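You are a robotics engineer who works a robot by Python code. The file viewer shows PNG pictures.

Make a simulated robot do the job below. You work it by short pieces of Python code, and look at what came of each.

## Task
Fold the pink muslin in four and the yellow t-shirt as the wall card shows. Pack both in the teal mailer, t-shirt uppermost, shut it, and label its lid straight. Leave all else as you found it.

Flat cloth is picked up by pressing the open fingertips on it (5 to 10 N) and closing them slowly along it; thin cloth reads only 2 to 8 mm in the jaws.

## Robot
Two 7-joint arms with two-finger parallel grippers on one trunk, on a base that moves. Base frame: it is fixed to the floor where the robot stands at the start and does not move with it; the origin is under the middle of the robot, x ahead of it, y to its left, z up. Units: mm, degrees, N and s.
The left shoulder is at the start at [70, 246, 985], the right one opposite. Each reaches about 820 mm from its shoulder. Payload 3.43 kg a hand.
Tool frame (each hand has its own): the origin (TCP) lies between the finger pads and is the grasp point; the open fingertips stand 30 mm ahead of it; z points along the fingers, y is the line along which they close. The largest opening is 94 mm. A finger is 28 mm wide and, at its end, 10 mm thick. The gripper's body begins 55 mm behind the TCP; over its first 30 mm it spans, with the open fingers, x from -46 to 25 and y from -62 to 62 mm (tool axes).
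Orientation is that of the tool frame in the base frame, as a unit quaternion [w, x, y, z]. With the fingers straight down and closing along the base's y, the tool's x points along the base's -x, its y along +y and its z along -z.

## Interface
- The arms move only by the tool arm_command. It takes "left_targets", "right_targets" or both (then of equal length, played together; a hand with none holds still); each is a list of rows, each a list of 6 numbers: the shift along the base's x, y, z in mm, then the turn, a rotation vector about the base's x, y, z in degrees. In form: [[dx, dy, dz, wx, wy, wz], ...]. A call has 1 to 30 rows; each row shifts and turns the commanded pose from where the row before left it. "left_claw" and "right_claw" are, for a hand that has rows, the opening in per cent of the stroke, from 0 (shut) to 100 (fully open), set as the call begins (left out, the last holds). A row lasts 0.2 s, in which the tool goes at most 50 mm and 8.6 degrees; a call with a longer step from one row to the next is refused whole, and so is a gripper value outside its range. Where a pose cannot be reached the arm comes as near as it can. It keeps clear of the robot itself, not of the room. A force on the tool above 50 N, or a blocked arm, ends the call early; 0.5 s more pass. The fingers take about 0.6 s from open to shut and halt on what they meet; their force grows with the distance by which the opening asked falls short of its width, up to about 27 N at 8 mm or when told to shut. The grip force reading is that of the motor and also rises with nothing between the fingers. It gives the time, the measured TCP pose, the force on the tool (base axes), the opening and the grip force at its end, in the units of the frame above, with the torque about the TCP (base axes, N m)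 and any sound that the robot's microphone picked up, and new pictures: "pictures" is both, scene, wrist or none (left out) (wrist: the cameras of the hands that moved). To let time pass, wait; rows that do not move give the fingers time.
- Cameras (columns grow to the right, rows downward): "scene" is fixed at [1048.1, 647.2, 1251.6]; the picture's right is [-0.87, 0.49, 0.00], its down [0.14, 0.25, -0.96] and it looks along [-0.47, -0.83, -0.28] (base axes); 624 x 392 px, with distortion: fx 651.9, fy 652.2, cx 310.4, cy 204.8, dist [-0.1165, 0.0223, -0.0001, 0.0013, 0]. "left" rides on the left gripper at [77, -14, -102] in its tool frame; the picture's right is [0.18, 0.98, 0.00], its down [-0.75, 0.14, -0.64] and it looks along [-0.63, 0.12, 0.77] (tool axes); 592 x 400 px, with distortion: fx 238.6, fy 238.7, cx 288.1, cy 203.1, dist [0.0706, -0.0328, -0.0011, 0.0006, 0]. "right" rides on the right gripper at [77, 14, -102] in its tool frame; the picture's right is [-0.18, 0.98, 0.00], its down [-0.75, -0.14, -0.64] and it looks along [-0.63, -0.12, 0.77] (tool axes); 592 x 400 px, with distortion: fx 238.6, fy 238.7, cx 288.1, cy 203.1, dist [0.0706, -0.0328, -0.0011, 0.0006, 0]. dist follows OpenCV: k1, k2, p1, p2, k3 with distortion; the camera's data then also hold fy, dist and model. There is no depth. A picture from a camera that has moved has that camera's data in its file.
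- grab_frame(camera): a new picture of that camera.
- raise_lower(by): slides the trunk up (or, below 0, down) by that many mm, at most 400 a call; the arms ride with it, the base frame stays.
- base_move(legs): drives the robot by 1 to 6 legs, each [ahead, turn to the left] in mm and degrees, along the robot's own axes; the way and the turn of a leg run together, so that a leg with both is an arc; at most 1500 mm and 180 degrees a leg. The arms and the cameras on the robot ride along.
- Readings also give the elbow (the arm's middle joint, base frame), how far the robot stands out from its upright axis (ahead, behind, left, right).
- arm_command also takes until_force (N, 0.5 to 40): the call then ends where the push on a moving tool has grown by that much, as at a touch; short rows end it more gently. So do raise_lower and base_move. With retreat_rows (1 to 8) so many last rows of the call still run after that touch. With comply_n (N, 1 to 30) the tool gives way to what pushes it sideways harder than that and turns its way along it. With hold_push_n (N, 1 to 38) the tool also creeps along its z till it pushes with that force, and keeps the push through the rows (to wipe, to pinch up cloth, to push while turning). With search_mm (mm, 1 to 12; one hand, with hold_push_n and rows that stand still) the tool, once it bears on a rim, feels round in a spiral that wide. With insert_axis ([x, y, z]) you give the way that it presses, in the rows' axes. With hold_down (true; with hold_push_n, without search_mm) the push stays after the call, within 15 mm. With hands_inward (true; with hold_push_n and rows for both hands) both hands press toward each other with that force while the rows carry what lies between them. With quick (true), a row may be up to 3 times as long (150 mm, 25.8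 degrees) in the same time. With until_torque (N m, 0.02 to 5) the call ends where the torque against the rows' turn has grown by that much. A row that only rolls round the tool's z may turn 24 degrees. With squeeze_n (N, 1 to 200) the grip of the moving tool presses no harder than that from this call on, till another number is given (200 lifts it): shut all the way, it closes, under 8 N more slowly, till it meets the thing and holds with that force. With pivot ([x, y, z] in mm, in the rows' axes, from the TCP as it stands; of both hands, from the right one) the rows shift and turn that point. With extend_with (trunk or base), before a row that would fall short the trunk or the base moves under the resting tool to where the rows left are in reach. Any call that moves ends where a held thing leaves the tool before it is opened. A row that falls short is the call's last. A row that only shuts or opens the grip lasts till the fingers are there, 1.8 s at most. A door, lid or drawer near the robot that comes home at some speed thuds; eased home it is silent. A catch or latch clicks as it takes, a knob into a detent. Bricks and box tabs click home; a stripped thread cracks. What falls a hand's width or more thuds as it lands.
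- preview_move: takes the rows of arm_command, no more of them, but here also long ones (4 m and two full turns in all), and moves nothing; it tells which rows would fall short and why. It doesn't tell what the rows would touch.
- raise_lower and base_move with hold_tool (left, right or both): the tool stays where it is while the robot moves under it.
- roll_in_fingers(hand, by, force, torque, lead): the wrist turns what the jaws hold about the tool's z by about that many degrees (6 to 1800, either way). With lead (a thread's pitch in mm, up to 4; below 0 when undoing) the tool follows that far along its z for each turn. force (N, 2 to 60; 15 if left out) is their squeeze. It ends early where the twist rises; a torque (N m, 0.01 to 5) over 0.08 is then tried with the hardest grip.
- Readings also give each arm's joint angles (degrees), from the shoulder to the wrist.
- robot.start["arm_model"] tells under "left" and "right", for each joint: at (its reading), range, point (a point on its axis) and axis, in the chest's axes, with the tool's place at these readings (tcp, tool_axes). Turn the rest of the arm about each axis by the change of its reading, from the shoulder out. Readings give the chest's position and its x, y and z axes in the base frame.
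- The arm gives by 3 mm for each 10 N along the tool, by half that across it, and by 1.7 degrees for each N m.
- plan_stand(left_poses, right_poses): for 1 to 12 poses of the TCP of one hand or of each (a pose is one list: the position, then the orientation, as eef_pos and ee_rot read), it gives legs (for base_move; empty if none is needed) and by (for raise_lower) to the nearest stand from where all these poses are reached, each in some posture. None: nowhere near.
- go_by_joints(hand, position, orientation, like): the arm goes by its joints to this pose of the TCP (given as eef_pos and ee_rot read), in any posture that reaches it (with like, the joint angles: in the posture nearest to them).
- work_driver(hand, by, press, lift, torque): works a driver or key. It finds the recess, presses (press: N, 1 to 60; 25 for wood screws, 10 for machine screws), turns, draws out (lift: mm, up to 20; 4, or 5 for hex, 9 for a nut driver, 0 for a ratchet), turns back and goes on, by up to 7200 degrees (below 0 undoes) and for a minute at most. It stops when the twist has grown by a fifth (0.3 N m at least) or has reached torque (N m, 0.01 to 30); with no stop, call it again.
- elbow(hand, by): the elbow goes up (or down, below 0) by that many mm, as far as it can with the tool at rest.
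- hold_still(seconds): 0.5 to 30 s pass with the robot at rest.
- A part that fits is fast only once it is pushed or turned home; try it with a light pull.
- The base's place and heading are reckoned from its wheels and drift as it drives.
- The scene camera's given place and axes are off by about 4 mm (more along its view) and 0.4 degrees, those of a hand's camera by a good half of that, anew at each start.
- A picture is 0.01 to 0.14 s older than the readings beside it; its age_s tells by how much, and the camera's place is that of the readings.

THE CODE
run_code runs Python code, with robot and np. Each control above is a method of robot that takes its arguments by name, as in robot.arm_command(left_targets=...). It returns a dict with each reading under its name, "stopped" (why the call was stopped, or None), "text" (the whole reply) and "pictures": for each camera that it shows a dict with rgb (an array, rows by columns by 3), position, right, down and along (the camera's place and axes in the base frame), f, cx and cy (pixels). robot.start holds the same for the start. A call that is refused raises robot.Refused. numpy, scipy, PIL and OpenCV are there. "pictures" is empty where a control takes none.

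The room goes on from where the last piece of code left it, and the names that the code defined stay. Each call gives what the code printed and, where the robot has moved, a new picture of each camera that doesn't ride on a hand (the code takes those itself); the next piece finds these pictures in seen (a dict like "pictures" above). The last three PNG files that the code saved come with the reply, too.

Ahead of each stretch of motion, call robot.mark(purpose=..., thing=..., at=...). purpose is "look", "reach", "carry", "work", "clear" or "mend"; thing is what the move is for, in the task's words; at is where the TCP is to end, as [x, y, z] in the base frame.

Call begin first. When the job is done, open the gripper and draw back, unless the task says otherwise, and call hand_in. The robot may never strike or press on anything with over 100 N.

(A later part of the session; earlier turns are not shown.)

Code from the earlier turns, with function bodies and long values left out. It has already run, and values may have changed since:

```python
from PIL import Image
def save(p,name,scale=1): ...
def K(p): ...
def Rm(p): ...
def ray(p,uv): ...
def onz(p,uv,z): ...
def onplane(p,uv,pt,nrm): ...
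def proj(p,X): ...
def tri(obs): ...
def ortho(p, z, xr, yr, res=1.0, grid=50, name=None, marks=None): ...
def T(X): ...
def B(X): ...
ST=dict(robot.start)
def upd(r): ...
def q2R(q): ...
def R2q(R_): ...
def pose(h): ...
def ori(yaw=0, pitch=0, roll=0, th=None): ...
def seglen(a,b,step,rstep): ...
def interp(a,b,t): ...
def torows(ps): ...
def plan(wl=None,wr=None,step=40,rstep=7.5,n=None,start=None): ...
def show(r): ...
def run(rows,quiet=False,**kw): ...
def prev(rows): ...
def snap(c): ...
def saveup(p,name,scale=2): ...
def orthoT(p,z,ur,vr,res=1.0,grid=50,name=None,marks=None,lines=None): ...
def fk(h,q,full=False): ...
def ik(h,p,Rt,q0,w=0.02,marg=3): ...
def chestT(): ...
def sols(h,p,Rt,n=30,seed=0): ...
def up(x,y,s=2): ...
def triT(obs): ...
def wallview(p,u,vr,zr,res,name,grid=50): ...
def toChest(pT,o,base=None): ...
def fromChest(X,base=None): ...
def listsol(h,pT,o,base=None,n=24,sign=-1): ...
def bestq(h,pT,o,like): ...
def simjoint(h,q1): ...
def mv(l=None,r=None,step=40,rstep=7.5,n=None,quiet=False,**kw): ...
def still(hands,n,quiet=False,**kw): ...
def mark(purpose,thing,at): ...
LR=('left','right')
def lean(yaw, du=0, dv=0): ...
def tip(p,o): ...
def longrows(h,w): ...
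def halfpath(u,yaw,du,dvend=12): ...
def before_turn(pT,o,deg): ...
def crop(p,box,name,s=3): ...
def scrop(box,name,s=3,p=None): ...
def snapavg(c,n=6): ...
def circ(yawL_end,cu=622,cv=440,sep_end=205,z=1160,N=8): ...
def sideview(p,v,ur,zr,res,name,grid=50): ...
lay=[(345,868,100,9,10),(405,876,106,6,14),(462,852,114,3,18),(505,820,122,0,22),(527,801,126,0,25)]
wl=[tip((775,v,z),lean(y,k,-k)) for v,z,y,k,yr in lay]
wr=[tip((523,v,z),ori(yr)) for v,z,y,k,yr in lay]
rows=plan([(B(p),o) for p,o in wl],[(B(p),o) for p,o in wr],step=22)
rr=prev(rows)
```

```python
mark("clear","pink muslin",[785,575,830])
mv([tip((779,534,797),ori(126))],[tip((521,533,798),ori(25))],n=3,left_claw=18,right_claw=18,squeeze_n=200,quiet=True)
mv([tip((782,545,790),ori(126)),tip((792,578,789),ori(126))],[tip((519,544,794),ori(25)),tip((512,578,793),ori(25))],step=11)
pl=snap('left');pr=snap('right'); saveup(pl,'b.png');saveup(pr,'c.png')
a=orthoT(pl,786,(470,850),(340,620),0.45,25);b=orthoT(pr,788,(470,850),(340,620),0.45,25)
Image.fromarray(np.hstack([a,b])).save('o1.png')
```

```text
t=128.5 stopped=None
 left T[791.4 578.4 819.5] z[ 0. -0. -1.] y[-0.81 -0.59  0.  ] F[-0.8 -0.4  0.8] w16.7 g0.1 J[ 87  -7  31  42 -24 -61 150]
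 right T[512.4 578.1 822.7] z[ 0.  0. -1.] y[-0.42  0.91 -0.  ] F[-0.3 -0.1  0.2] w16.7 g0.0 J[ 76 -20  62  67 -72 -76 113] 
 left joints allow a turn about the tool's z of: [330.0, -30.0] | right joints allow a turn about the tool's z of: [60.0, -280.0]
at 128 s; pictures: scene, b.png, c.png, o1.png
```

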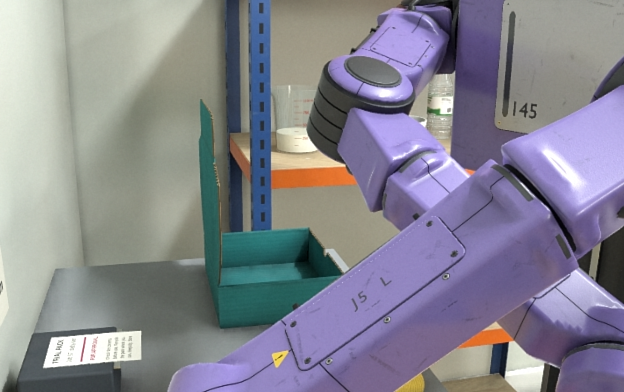

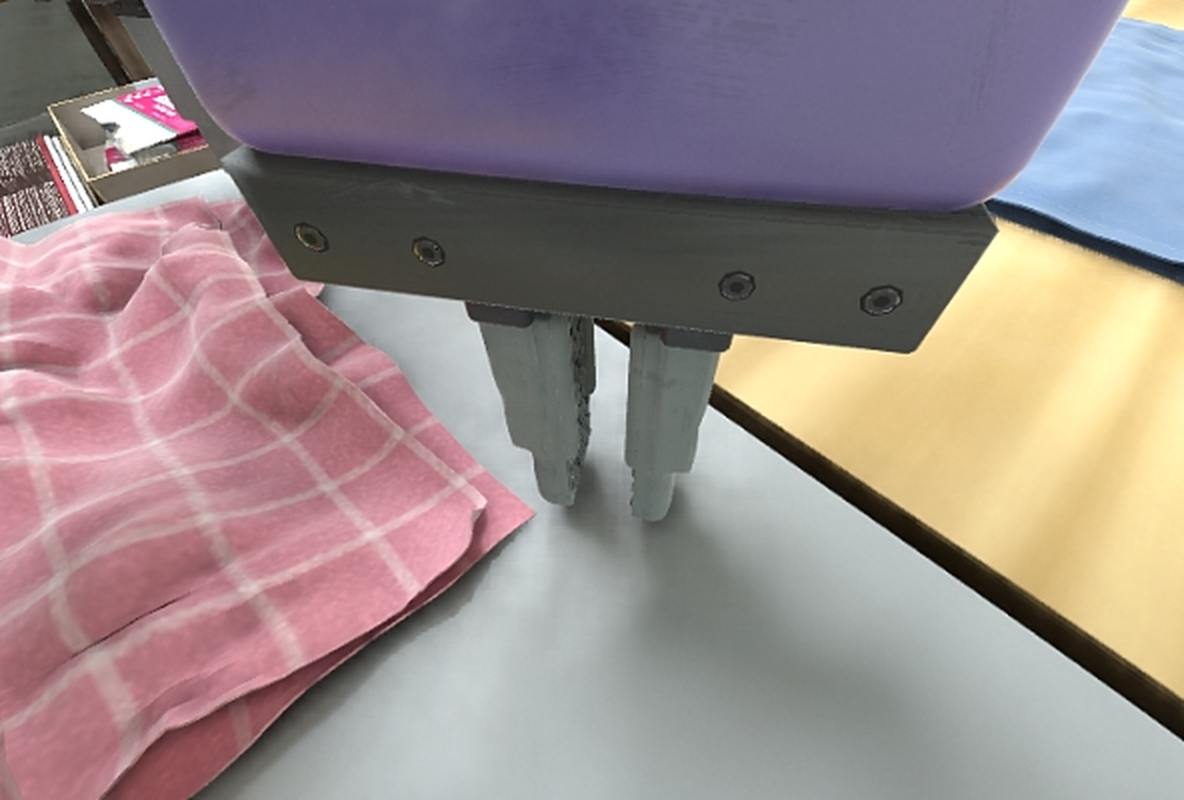

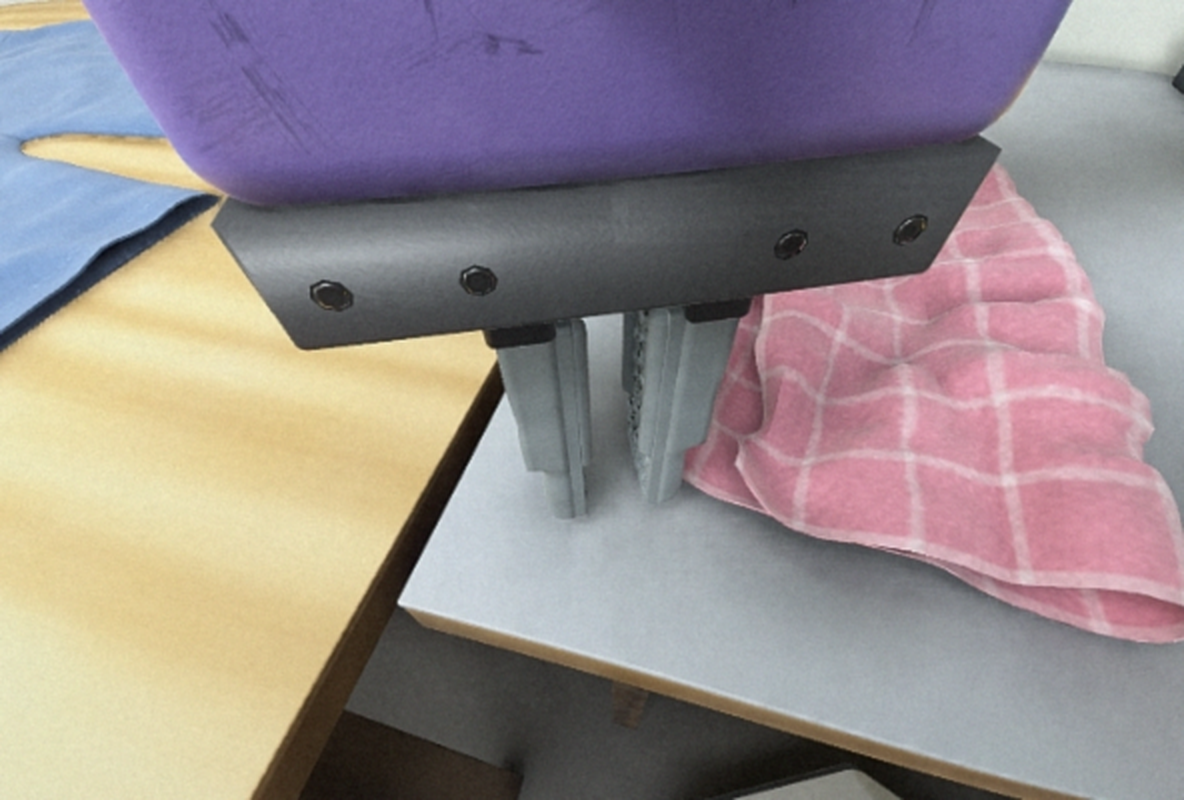

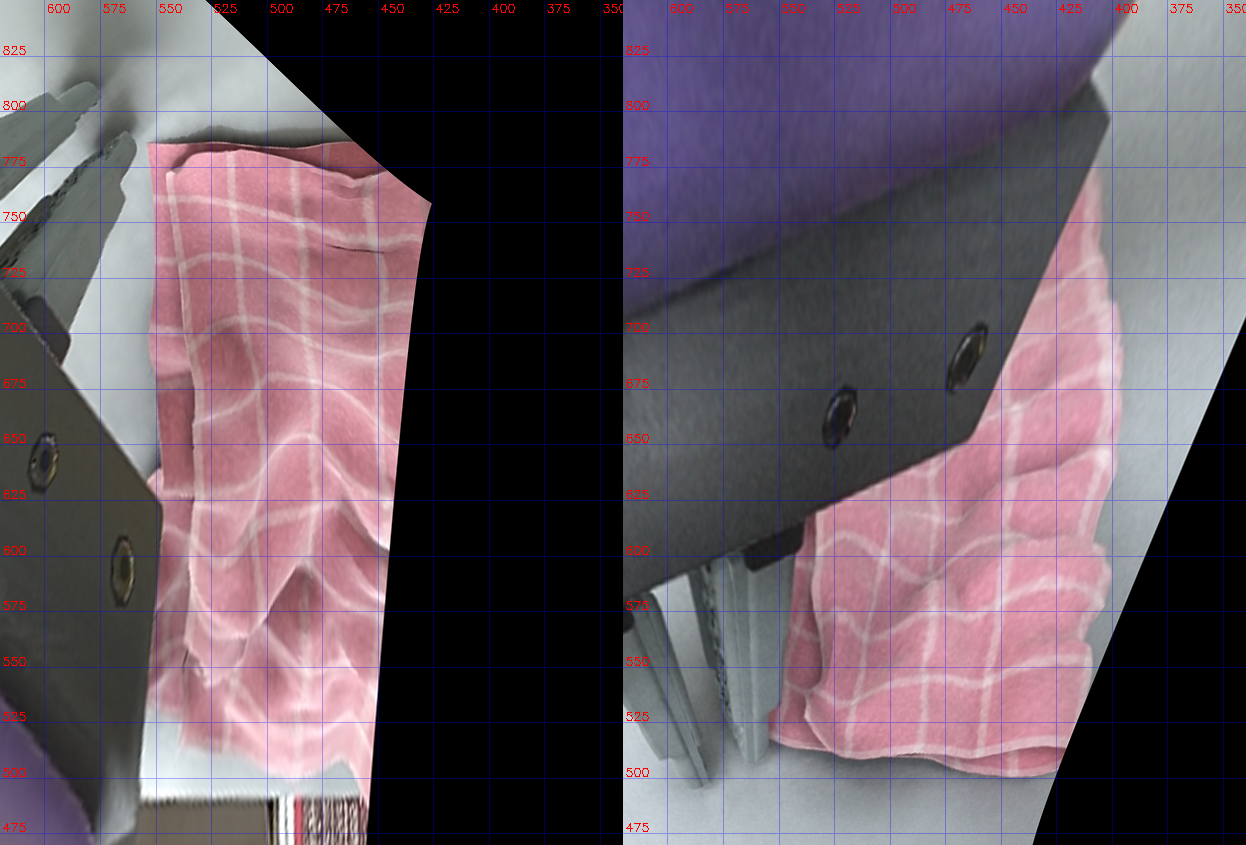

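```python
oL=lean(-90,0,-7); oR=lean(90,0,7)
wl=[([785,590,860],ori(100)),([775,600,885],ori(40)),([770,590,885],ori(-20)),([765,560,875],lean(-70,0,-4)),tip((762,532,830),oL)]
wr=[([520,560,860],ori(30)),([550,440,885],ori(50)),([640,390,885],ori(70)),([740,400,875],lean(85,0,4)),tip((762,430,830),oR)]
rows=plan([(B(p),o) for p,o in wl],[(B(p),o) for p,o in wr],step=45,rstep=8.45); print(len(rows['left_targets']))
rr=prev(rows)
if 'every row' in rr['text']:
    mark("reach","pink muslin, far end",[762,532,812])
    run(rows,left_claw=34,right_claw=34)
    pl=snap('left');pr=snap('right'); saveup(pl,'b.png');saveup(pr,'c.png')
    a=orthoT(pl,786,(600,850),(360,620),0.45,25);b=orthoT(pr,786,(600,850),(360,620),0.45,25)
    Image.fromarray(np.hstack([a,b])).save('o1.png')
```

```text
26
every row is in reach
t=134.2 stopped=None
 left T[763.7 535.5 859.3] z[-0.   -0.12 -0.99] y[ 1. -0.  0.] F[-1.3 -0.4  1.1] w31.6 g0.1 J[ 83  11  66  64 -58 -73 -46]
 right T[761.7 426.7 859.2] z[-0.    0.12 -0.99] y[-1. -0.  0.] F[-0.4 -0.1  0. ] w31.6 g0.1 J[ 82  26  70  88 -77 -70  19] 
 left joints allow a turn about the tool's z of: [130.0, -260.0] | right joints allow a turn about the tool's z of: [220.0, -190.0]
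at 134 s; pictures: scene, b.png, c.png, o1.png
```

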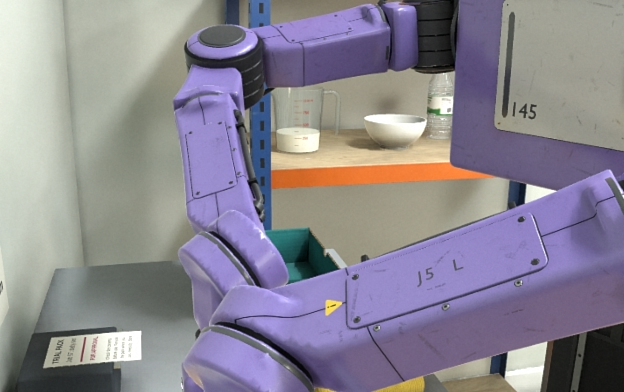

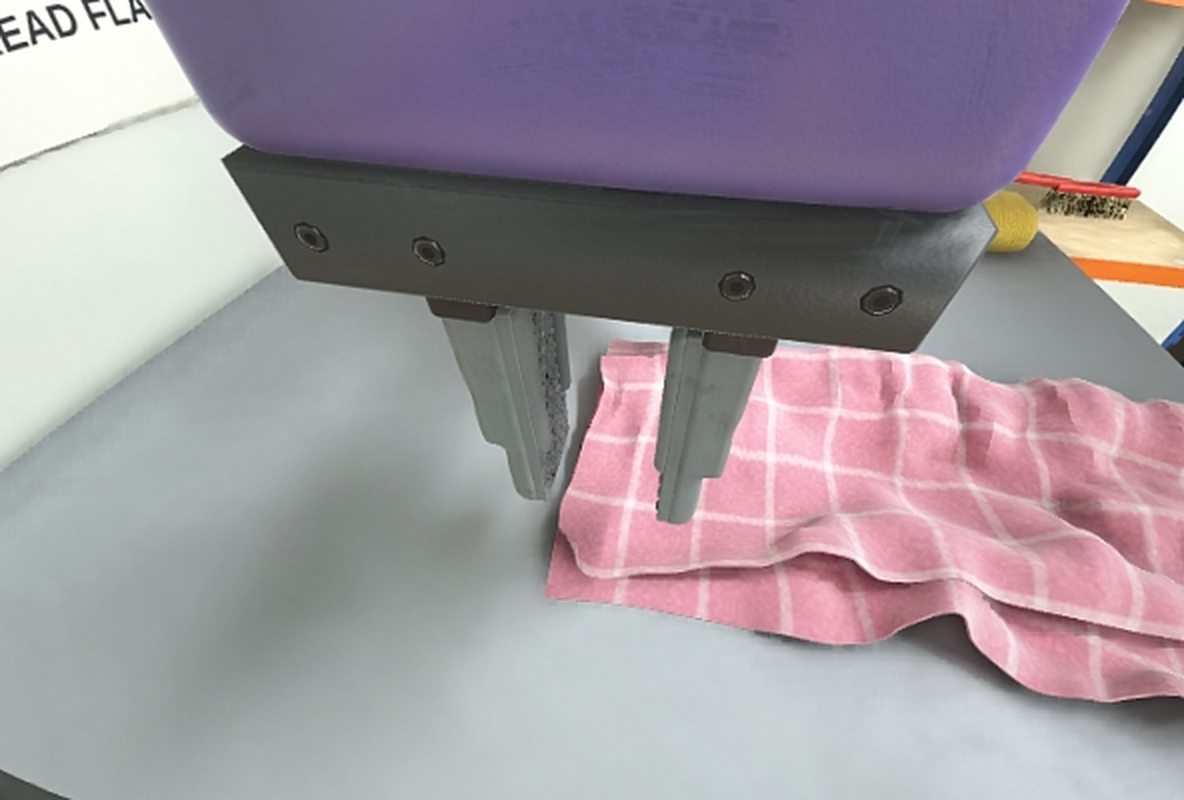

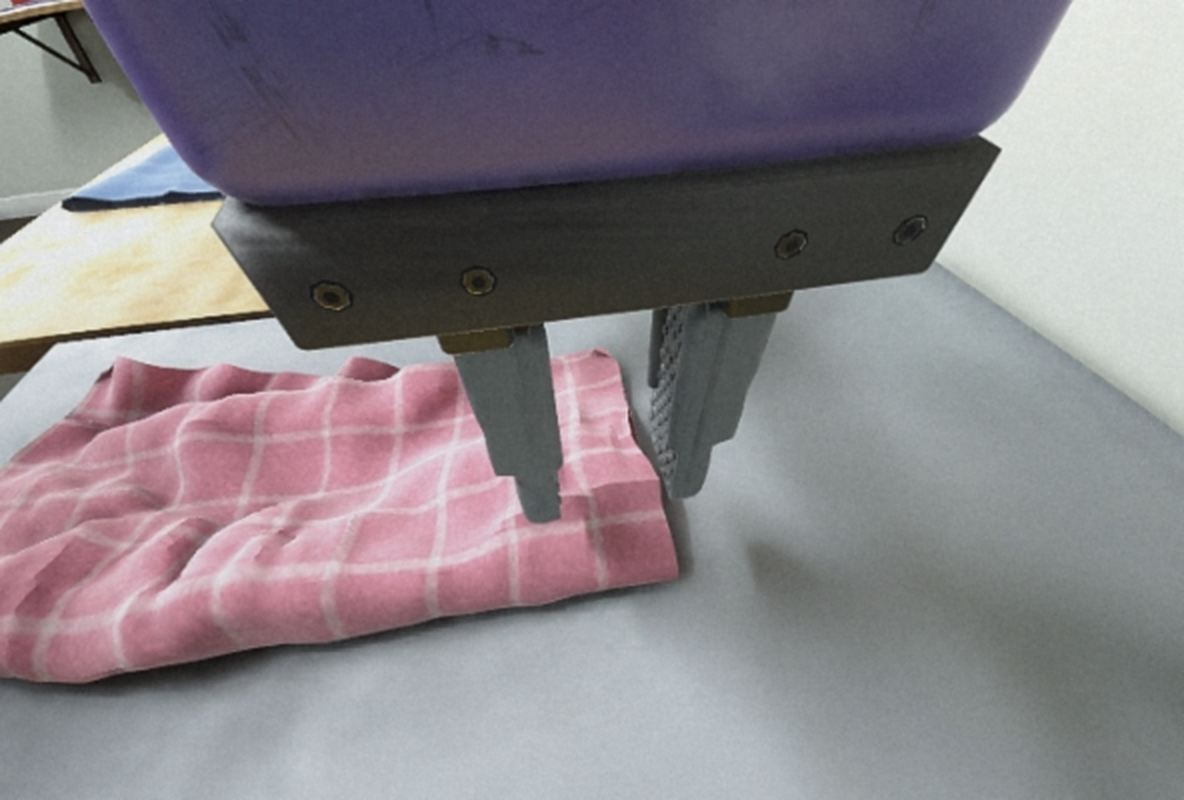

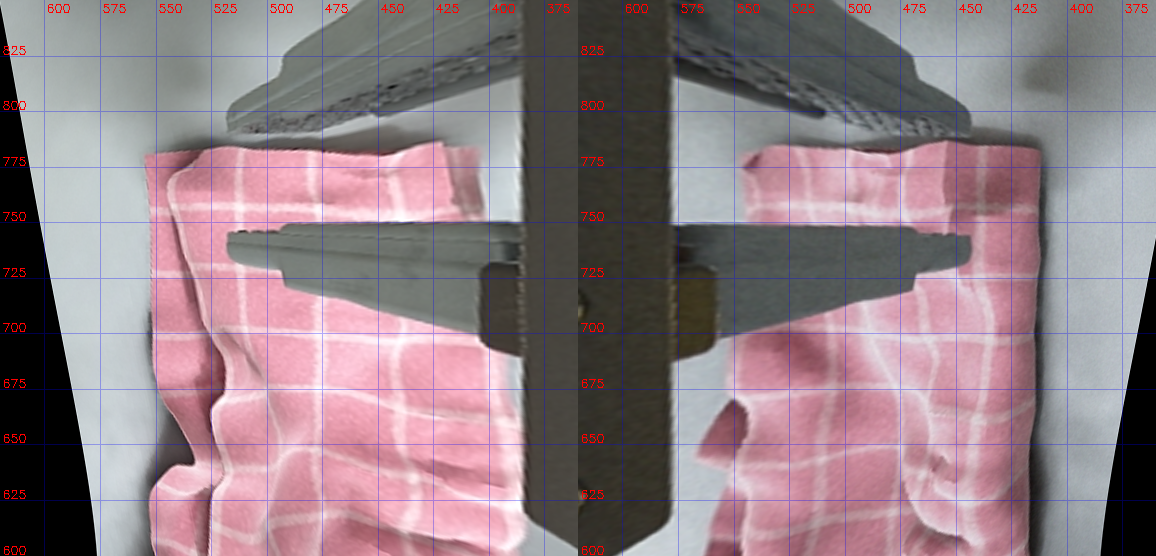

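```python
def pinch(F=7,hands=LR,sq=27,n0=3):
    still(hands,n0,hold_push_n=F,quiet=True)
    for h in hands:
        if abs(ST[h+'_ft_force'][2]-F)>2.2: still([h],2,hold_push_n=F,quiet=True)
    return still(hands,5,hold_push_n=F,squeeze_n=sq,**{h+'_claw':0 for h in hands})
mv([tip((761,527,786),oL)],[tip((762,430,786),oR)],step=15,quiet=True)
pinch()
pl=snap('left');pr=snap('right'); saveup(pl,'b.png');saveup(pr,'c.png')
a=orthoT(pl,788,(480,820),(360,620),0.45,25);b=orthoT(pr,788,(480,820),(360,620),0.45,25)
Image.fromarray(np.hstack([a,b])).save('o1.png')
```

```text
t=142.9 stopped=None
 left T[760.1 529.2 813.7] z[ 0.   -0.12 -0.99] y[1. 0. 0.] F[ 0.1 -0.4  6.2] w2.6 g3.9 J[ 78   8  64  57 -59 -68 -49]
 right T[761.9 427.5 812.9] z[ 0.    0.13 -0.99] y[-1. -0. -0.] F[ 0.4 -0.2  7.6] w1.9 g26.5 J[ 78  23  67  82 -81 -63  16] 
 left joints allow a turn about the tool's z of: [120.0, -260.0] | right joints allow a turn about the tool's z of: [160.0, -180.0]
at 143 s; pictures: scene, b.png, c.png, o1.png
```

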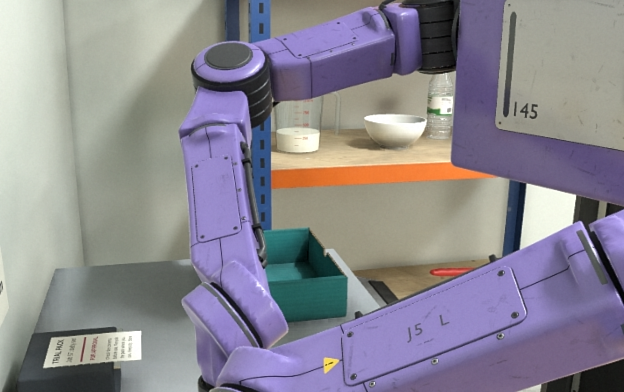

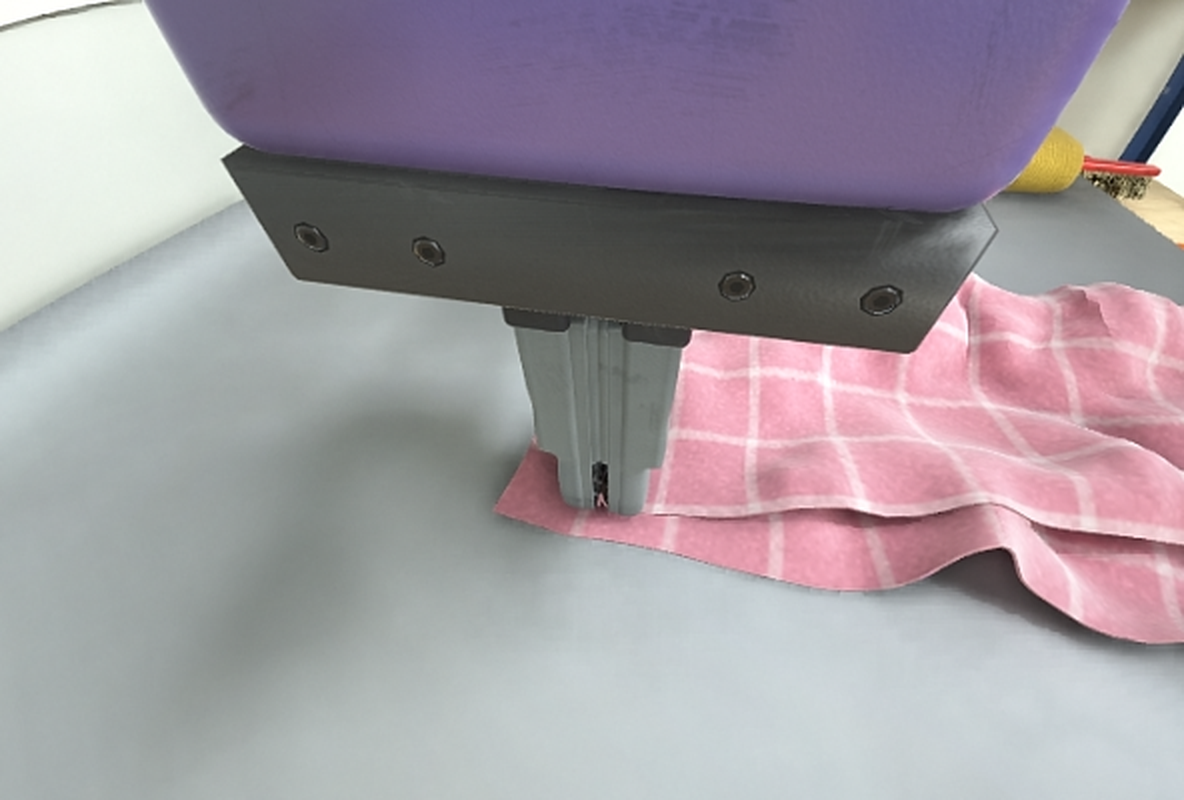

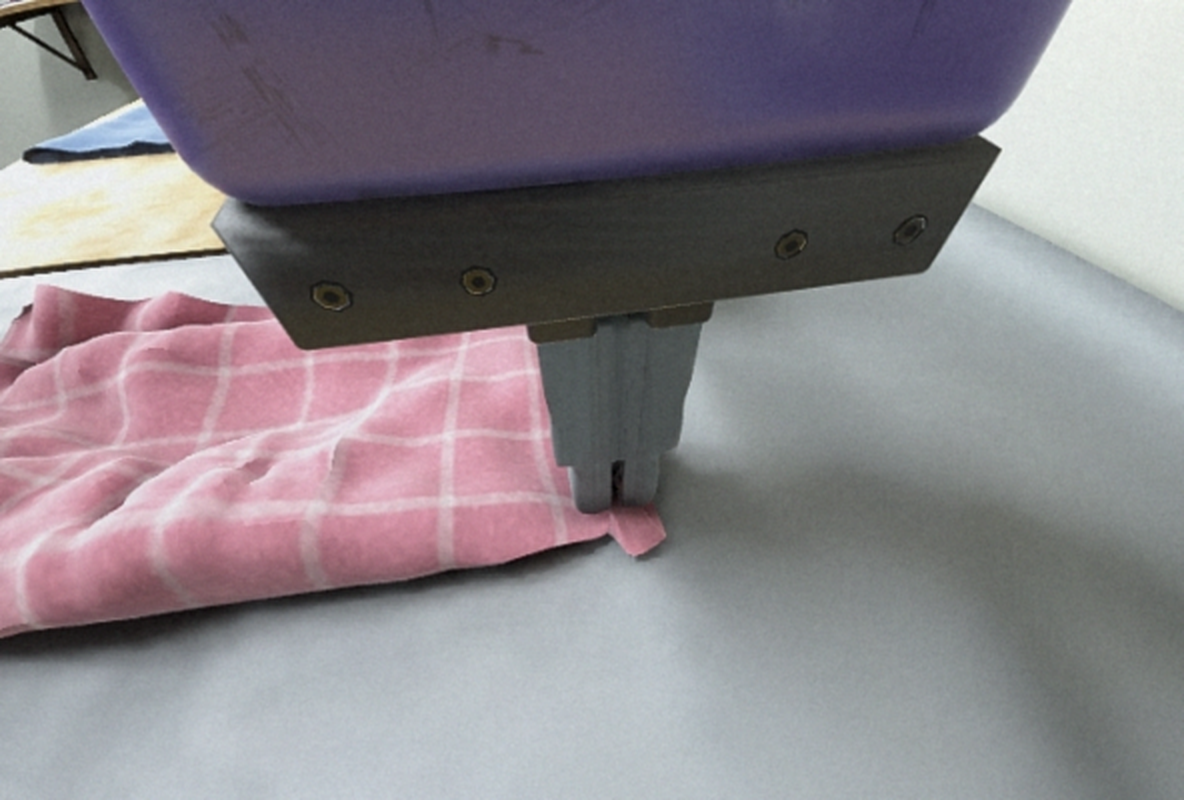

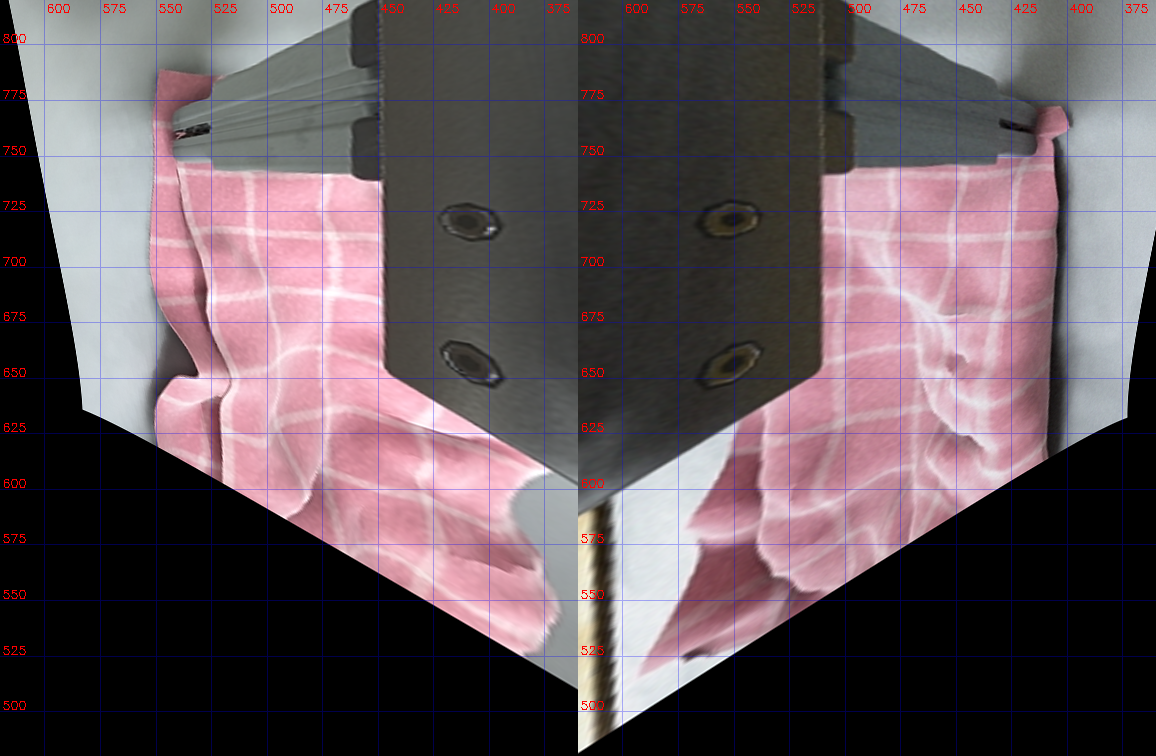

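```python
mark("mend","pink muslin, far left corner with both layers",[765,537,813])
mv([tip((764,533,793),oL)],n=3,left_claw=40,squeeze_n=200,quiet=True)
mv([tip((765,535,785),oL)],n=2,quiet=True)
pl=snap('left'); saveup(pl,'a.png')
pinch(8,['left'])
pl=snap('left'); saveup(pl,'b.png')
```

```text
t=148.8 stopped=None
 left T[766.1 537.7 813.2] z[ 0.01 -0.12 -0.99] y[ 1.   -0.01  0.01] F[-0.2 -0.6  7.9] w3.2 g26.8 J[ 78   7  64  54 -58 -68 -53]
 right T[761.8 427.6 813. ] z[ 0.    0.13 -0.99] y[-1. -0. -0.] F[0.2 0.3 7.6] w1.9 g26.8 J[ 78  23  67  82 -81 -63  16] 
 left joints allow a turn about the tool's z of: [120.0, -260.0]
at 149 s; pictures: scene, a.png, b.png
```

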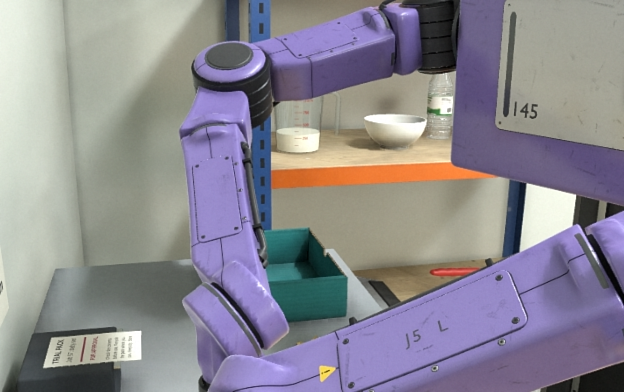

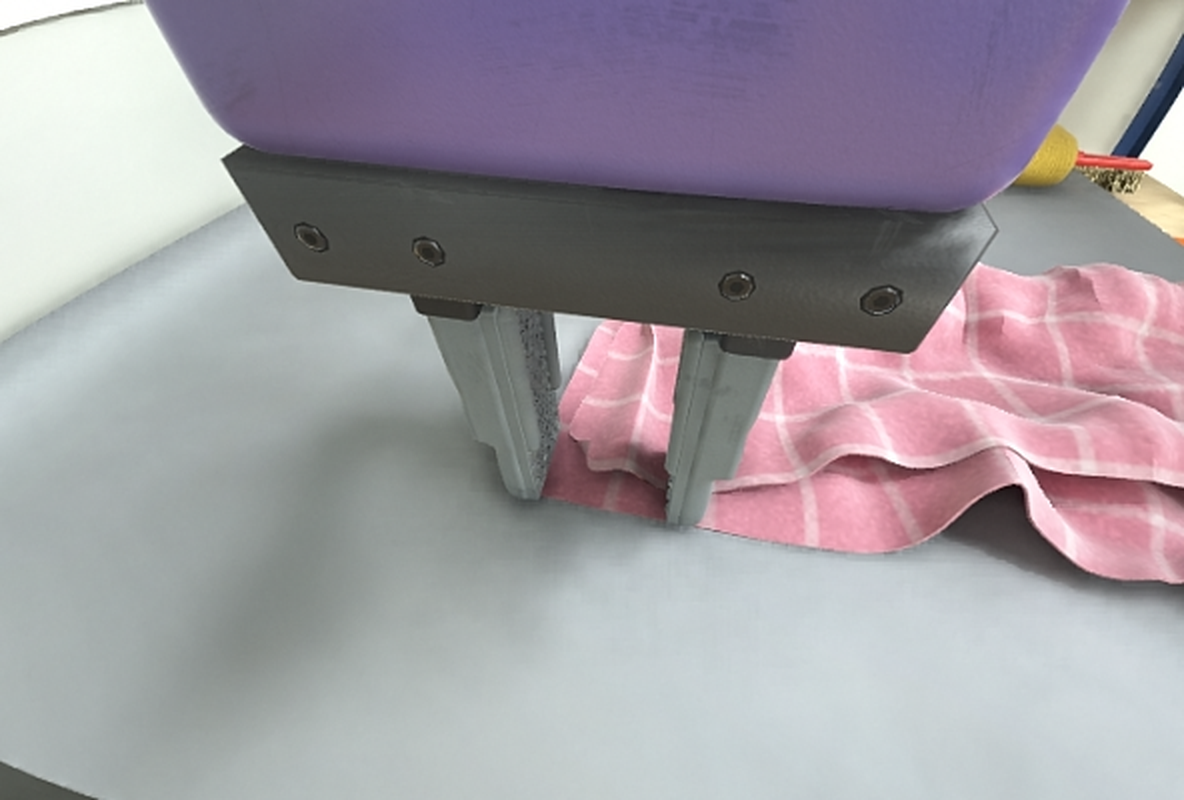

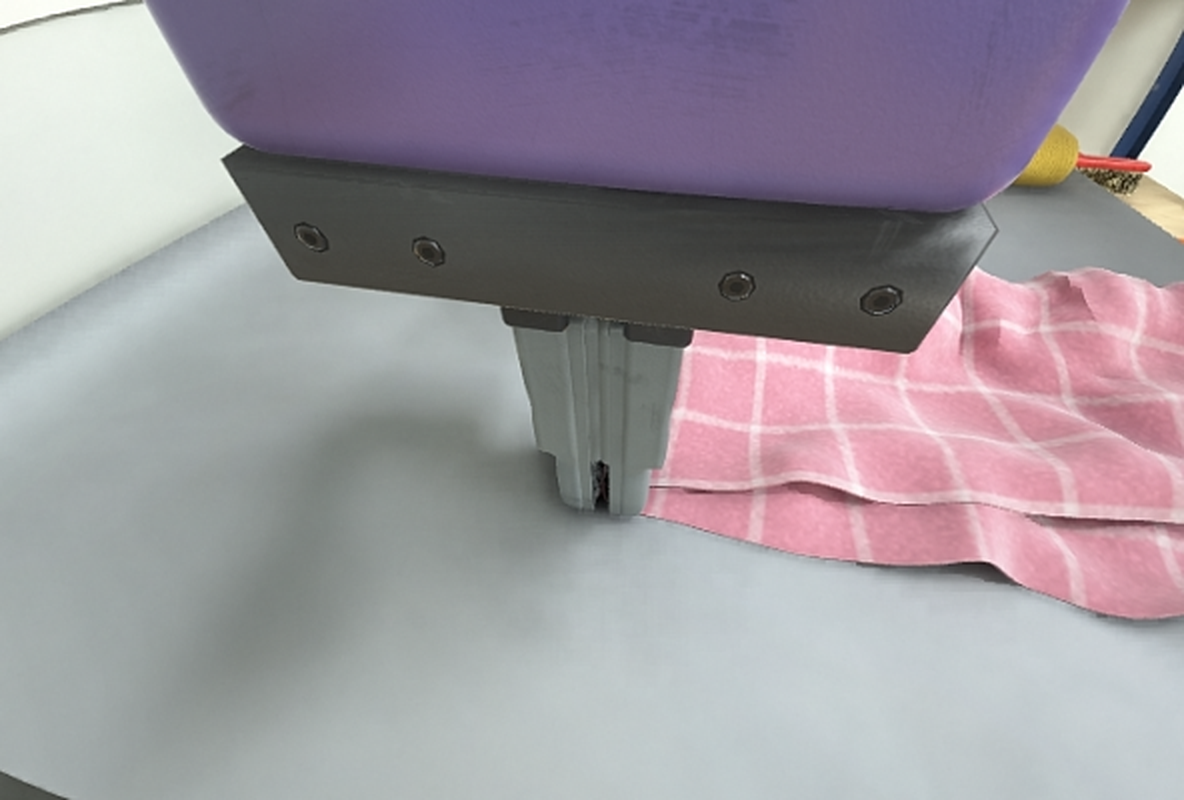

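```python
path=[((748,820),2,0),((712,856),5,0),((662,872),9,0.2),((612,855),14,.6),((577,826),18,1),((560,804),20,1)]
wl=[tip((u+4+f*2,534,z),lean(-90,du,-7)) for (u,z),du,f in path]
wr=[tip((u-f*4,430,z),lean(90,du,7)) for (u,z),du,f in path]
rows=plan([(B(p),o) for p,o in wl],[(B(p),o) for p,o in wr],step=24)
rr=prev(rows)
if 'every row' in rr['text']:
    mark("work","pink muslin, second fold",wl[-1][0])
    run(rows)
    pl=snap('left');pr=snap('right'); saveup(pl,'b.png');saveup(pr,'c.png')
    a=orthoT(pl,790,(470,720),(360,620),0.42,25);b=orthoT(pr,790,(470,720),(360,620),0.42,25)
    Image.fromarray(np.hstack([a,b])).save('o1.png')
```

```text
every row is in reach
t=151.8 stopped=None
 left T[555.6 537.6 828.8] z[ 0.33 -0.12 -0.94] y[0.94 0.02 0.33] F[-1.3 -2.   1.1] w2.9 g27.1 J[  88   46   48  124 -128  -50   -1]
 right T[546.1 426.2 828.7] z[ 0.34  0.11 -0.93] y[-0.94  0.03 -0.34] F[-0.4 -0.  -0.9] w1.9 g27.3 J[  84    1   54  112 -104  -87   87] 
 left joints allow a turn about the tool's z of: [230.0, -190.0] | right joints allow a turn about the tool's z of: [90.0, -260.0]
at 152 s; pictures: scene, b.png, c.png, o1.png
```

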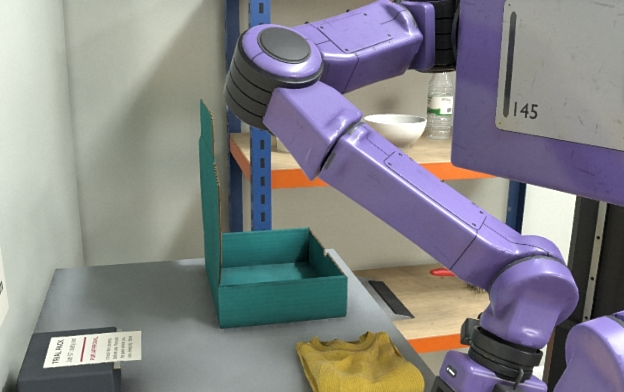

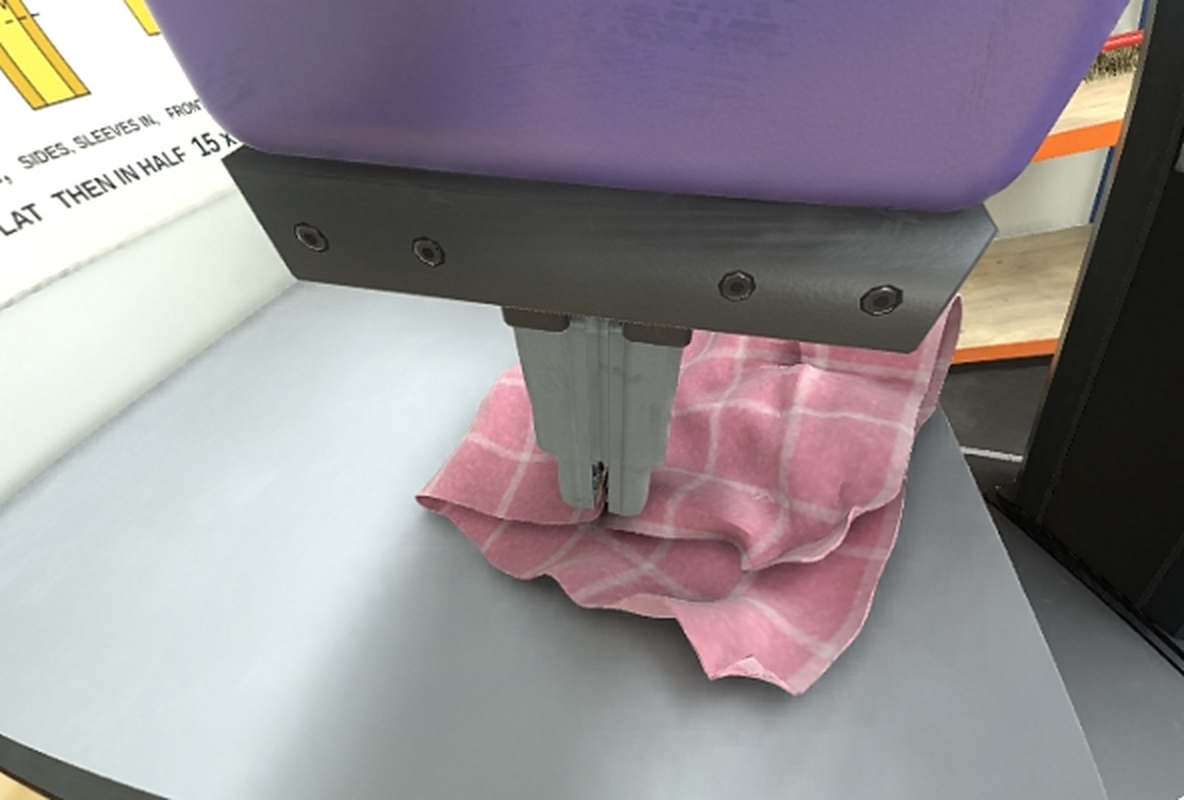

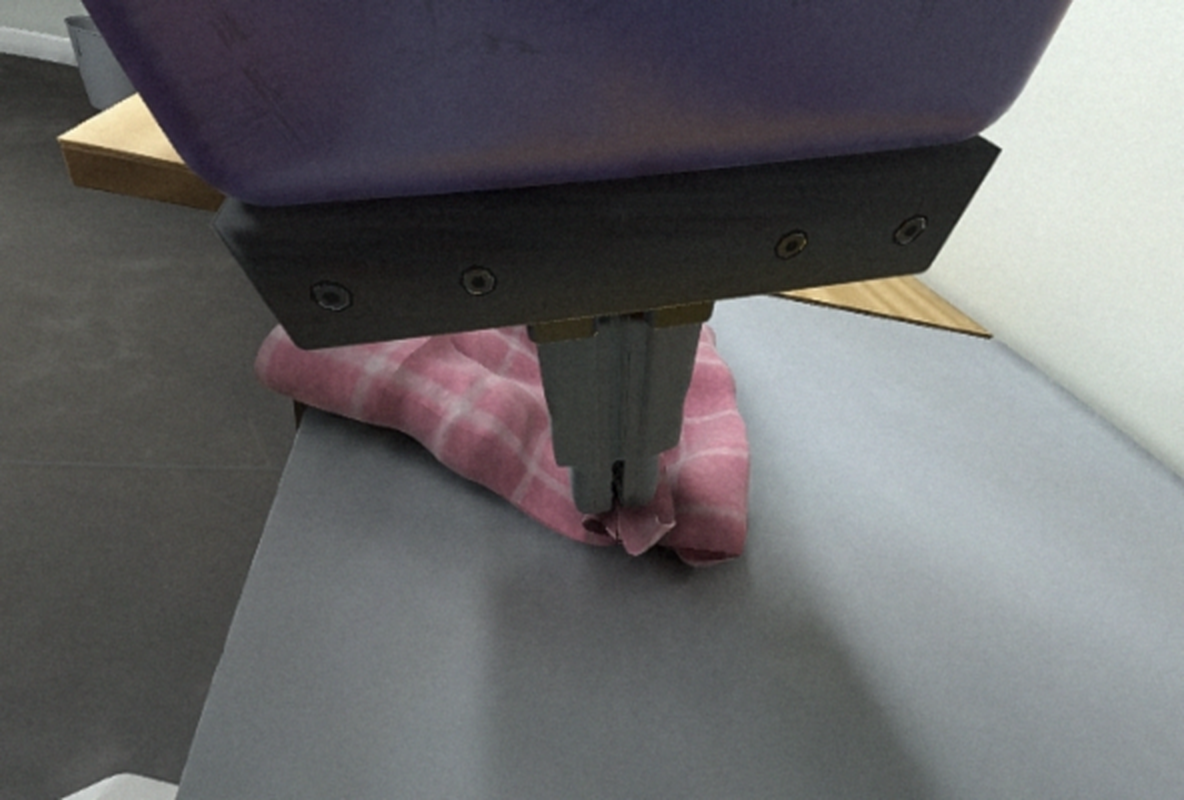

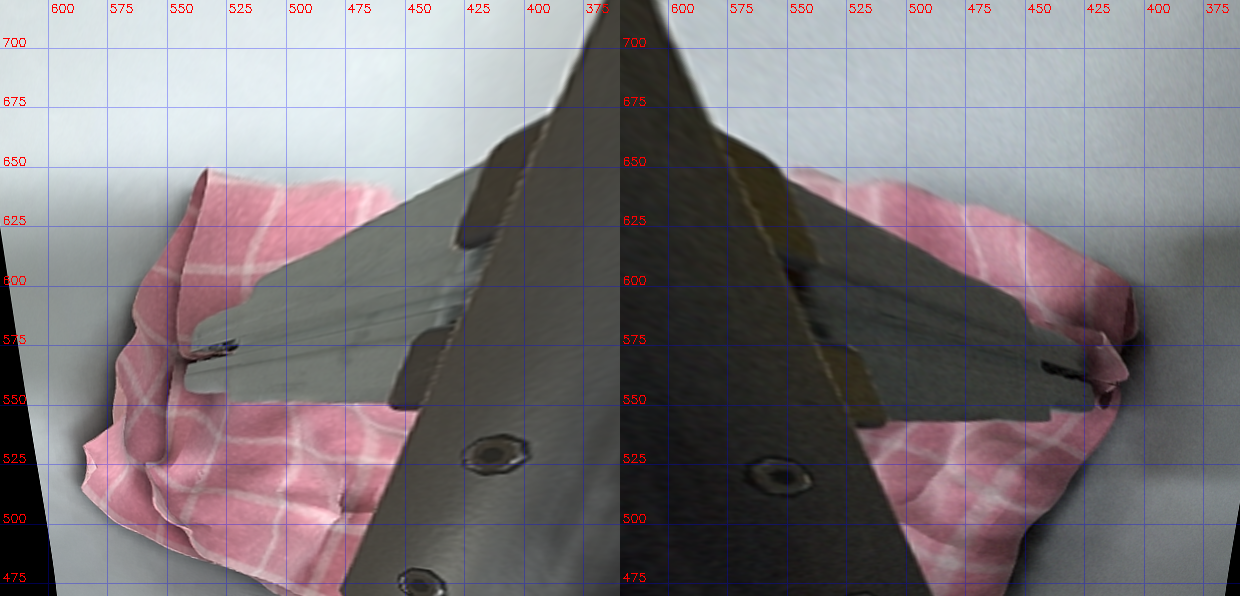

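```python
print('near right corner',triT([(pl,up(960,297)),(pr,up(262,345))]))
path=[((580,832),18),((620,868),14),((680,884),10),((745,862),8),((782,820),7),((792,793),6)]
wl=[tip((u+4,534,z),lean(-90,du,-7)) for (u,z),du in path]
wr=[tip((u,430,z),lean(90,du,7)) for (u,z),du in path]
rows=plan([(B(p),o) for p,o in wl],[(B(p),o) for p,o in wr],step=26)
rr=prev(rows)
if 'every row' in rr['text']:
    mark("mend","pink muslin, lay the strip straight again",wl[-1][0])
    run(rows)
    pl=snap('left');pr=snap('right'); saveup(pl,'b.png');saveup(pr,'c.png')
    a=orthoT(pl,788,(500,850),(360,620),0.45,25);b=orthoT(pr,788,(500,850),(360,620),0.45,25)
    Image.fromarray(np.hstack([a,b])).save('o1.png')
```

```text
near right corner (array([456.7, 468.6, 803.7]), [0.3, 0.3])
every row is in reach
t=155.1 stopped=None
 left T[792.9 537.8 823.1] z[ 0.11 -0.12 -0.99] y[0.99 0.01 0.11] F[-1.2 -1.4  2. ] w2.9 g27.0 J[ 79   6  64  54 -61 -62 -54]
 right T[788.6 425.8 822.6] z[ 0.11  0.13 -0.99] y[-0.99  0.01 -0.11] F[-0.7  0.9 -0.3] w1.9 g26.8 J[ 81  23  65  82 -86 -62  19] 
 left joints allow a turn about the tool's z of: [120.0, -260.0] | right joints allow a turn about the tool's z of: [150.0, -190.0]
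at 155 s; pictures: scene, b.png, c.png, o1.png
```

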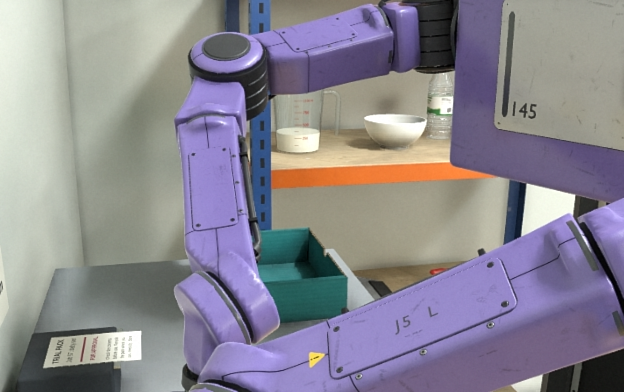

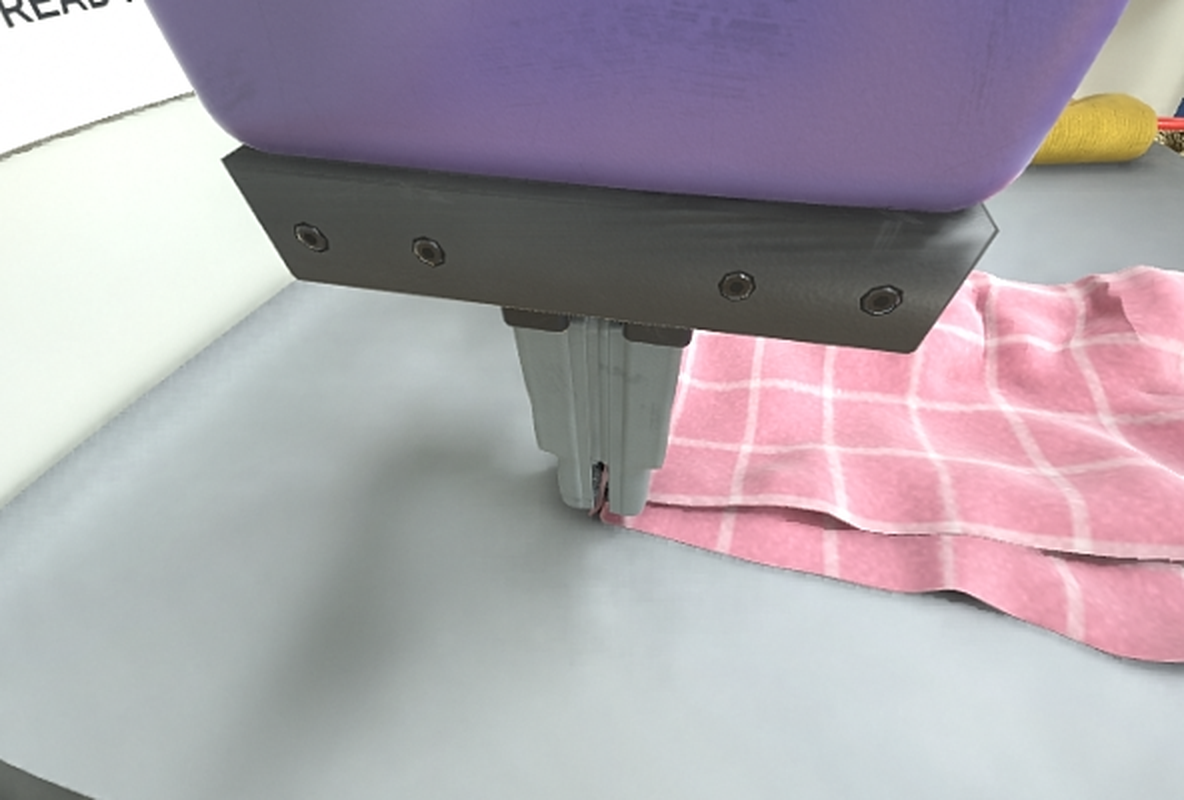

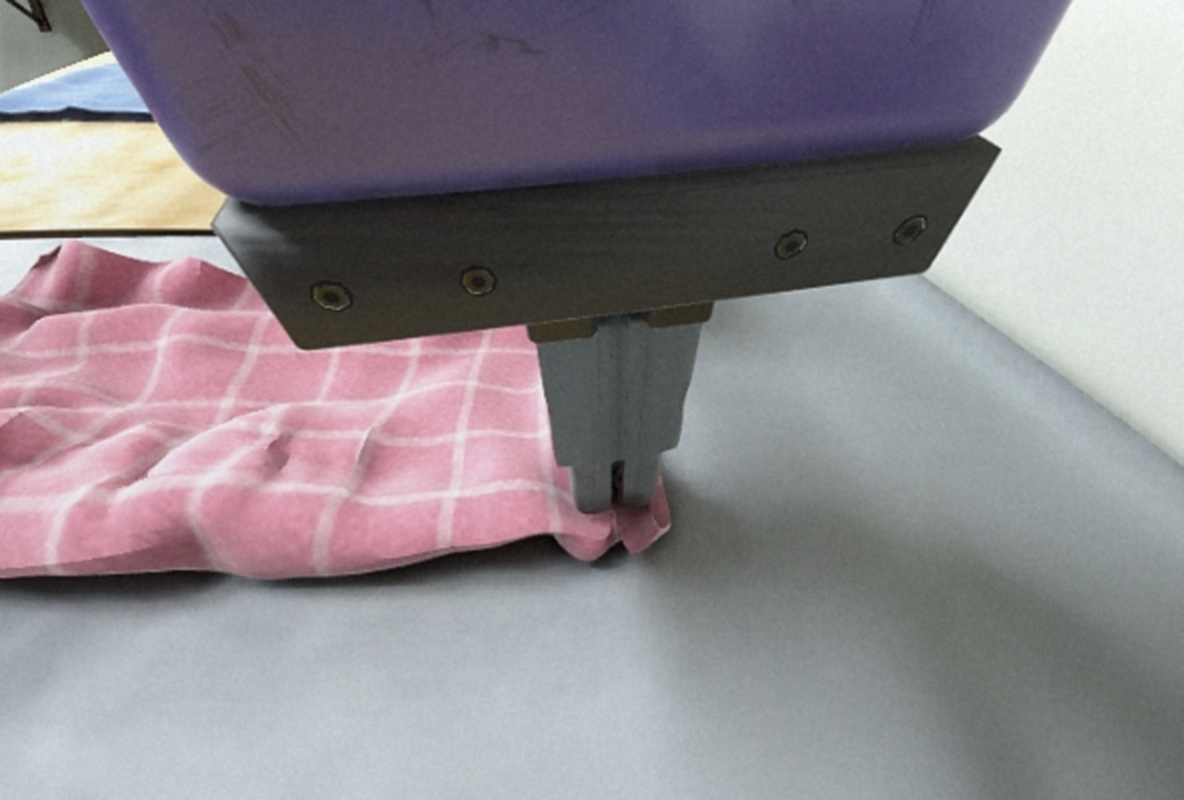

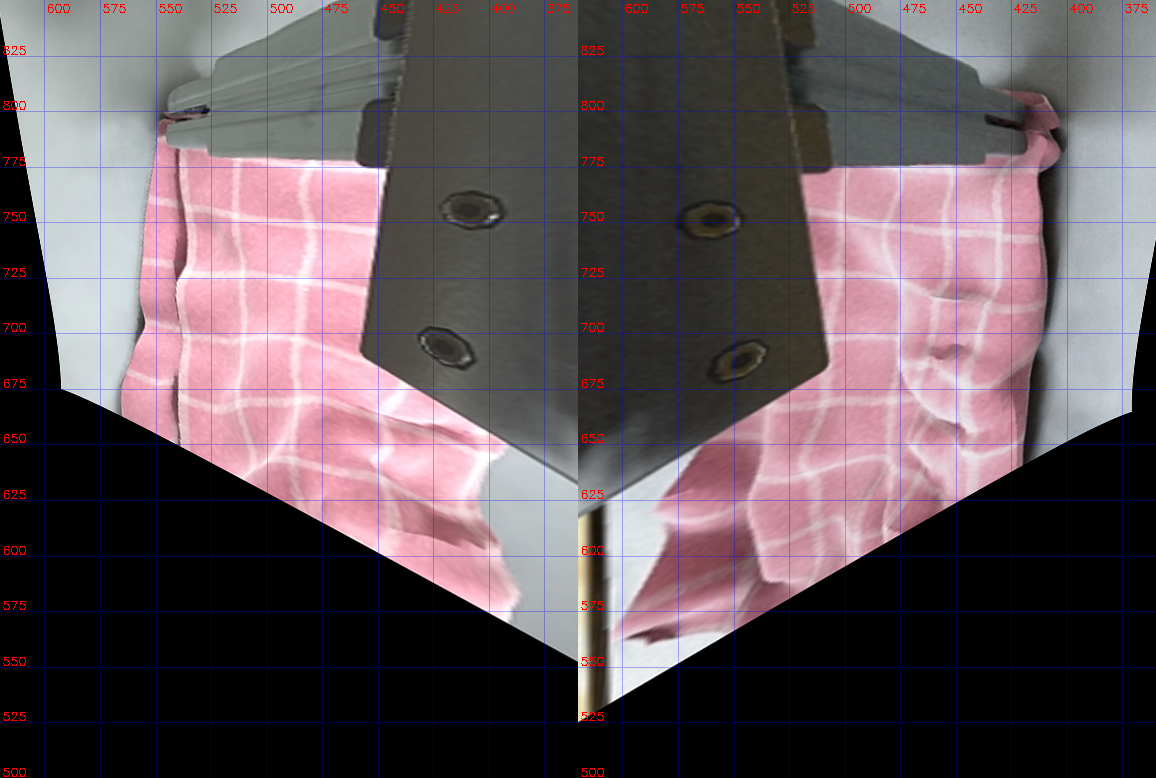

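```python
mark("clear","pink muslin",[700,545,900])
mv([tip((806,534,790),lean(-90,6,-7))],[tip((802,430,790),lean(90,6,7))],n=3,left_claw=30,right_claw=30,squeeze_n=200,quiet=True)
mv([tip((808,538,830),lean(-90,6,-7)),tip((700,560,880),lean(-90,0,-7))],[tip((804,426,830),lean(90,6,7)),tip((700,420,880),lean(90,0,7))],step=30,left_claw=70,right_claw=70)
pl=snapavg('left',3);pr=snapavg('right',3); saveup(pl,'b.png');saveup(pr,'c.png')
a=orthoT(pl,790,(500,850),(360,620),0.45,25);b=orthoT(pr,790,(500,850),(360,620),0.45,25)
Image.fromarray(np.hstack([a,b])).save('o1.png')
```

```text
t=158.3 stopped=None
 left T[699.7 564.  910.3] z[ 0.   -0.11 -0.99] y[1.   0.01 0.  ] F[-0.5 -0.9  0.5] w66.0 g0.2 J[ 96  26  60  89 -58 -70 -39]
 right T[700.2 415.8 909.8] z[-0.    0.13 -0.99] y[-1.  0.  0.] F[-0.4  0.2 -0.4] w65.8 g0.0 J[ 92  29  66 106 -77 -71  33] 
 left joints allow a turn about the tool's z of: [140.0, -270.0] | right joints allow a turn about the tool's z of: [210.0, -200.0]
at 158 s; pictures: scene, b.png, c.png, o1.png
```

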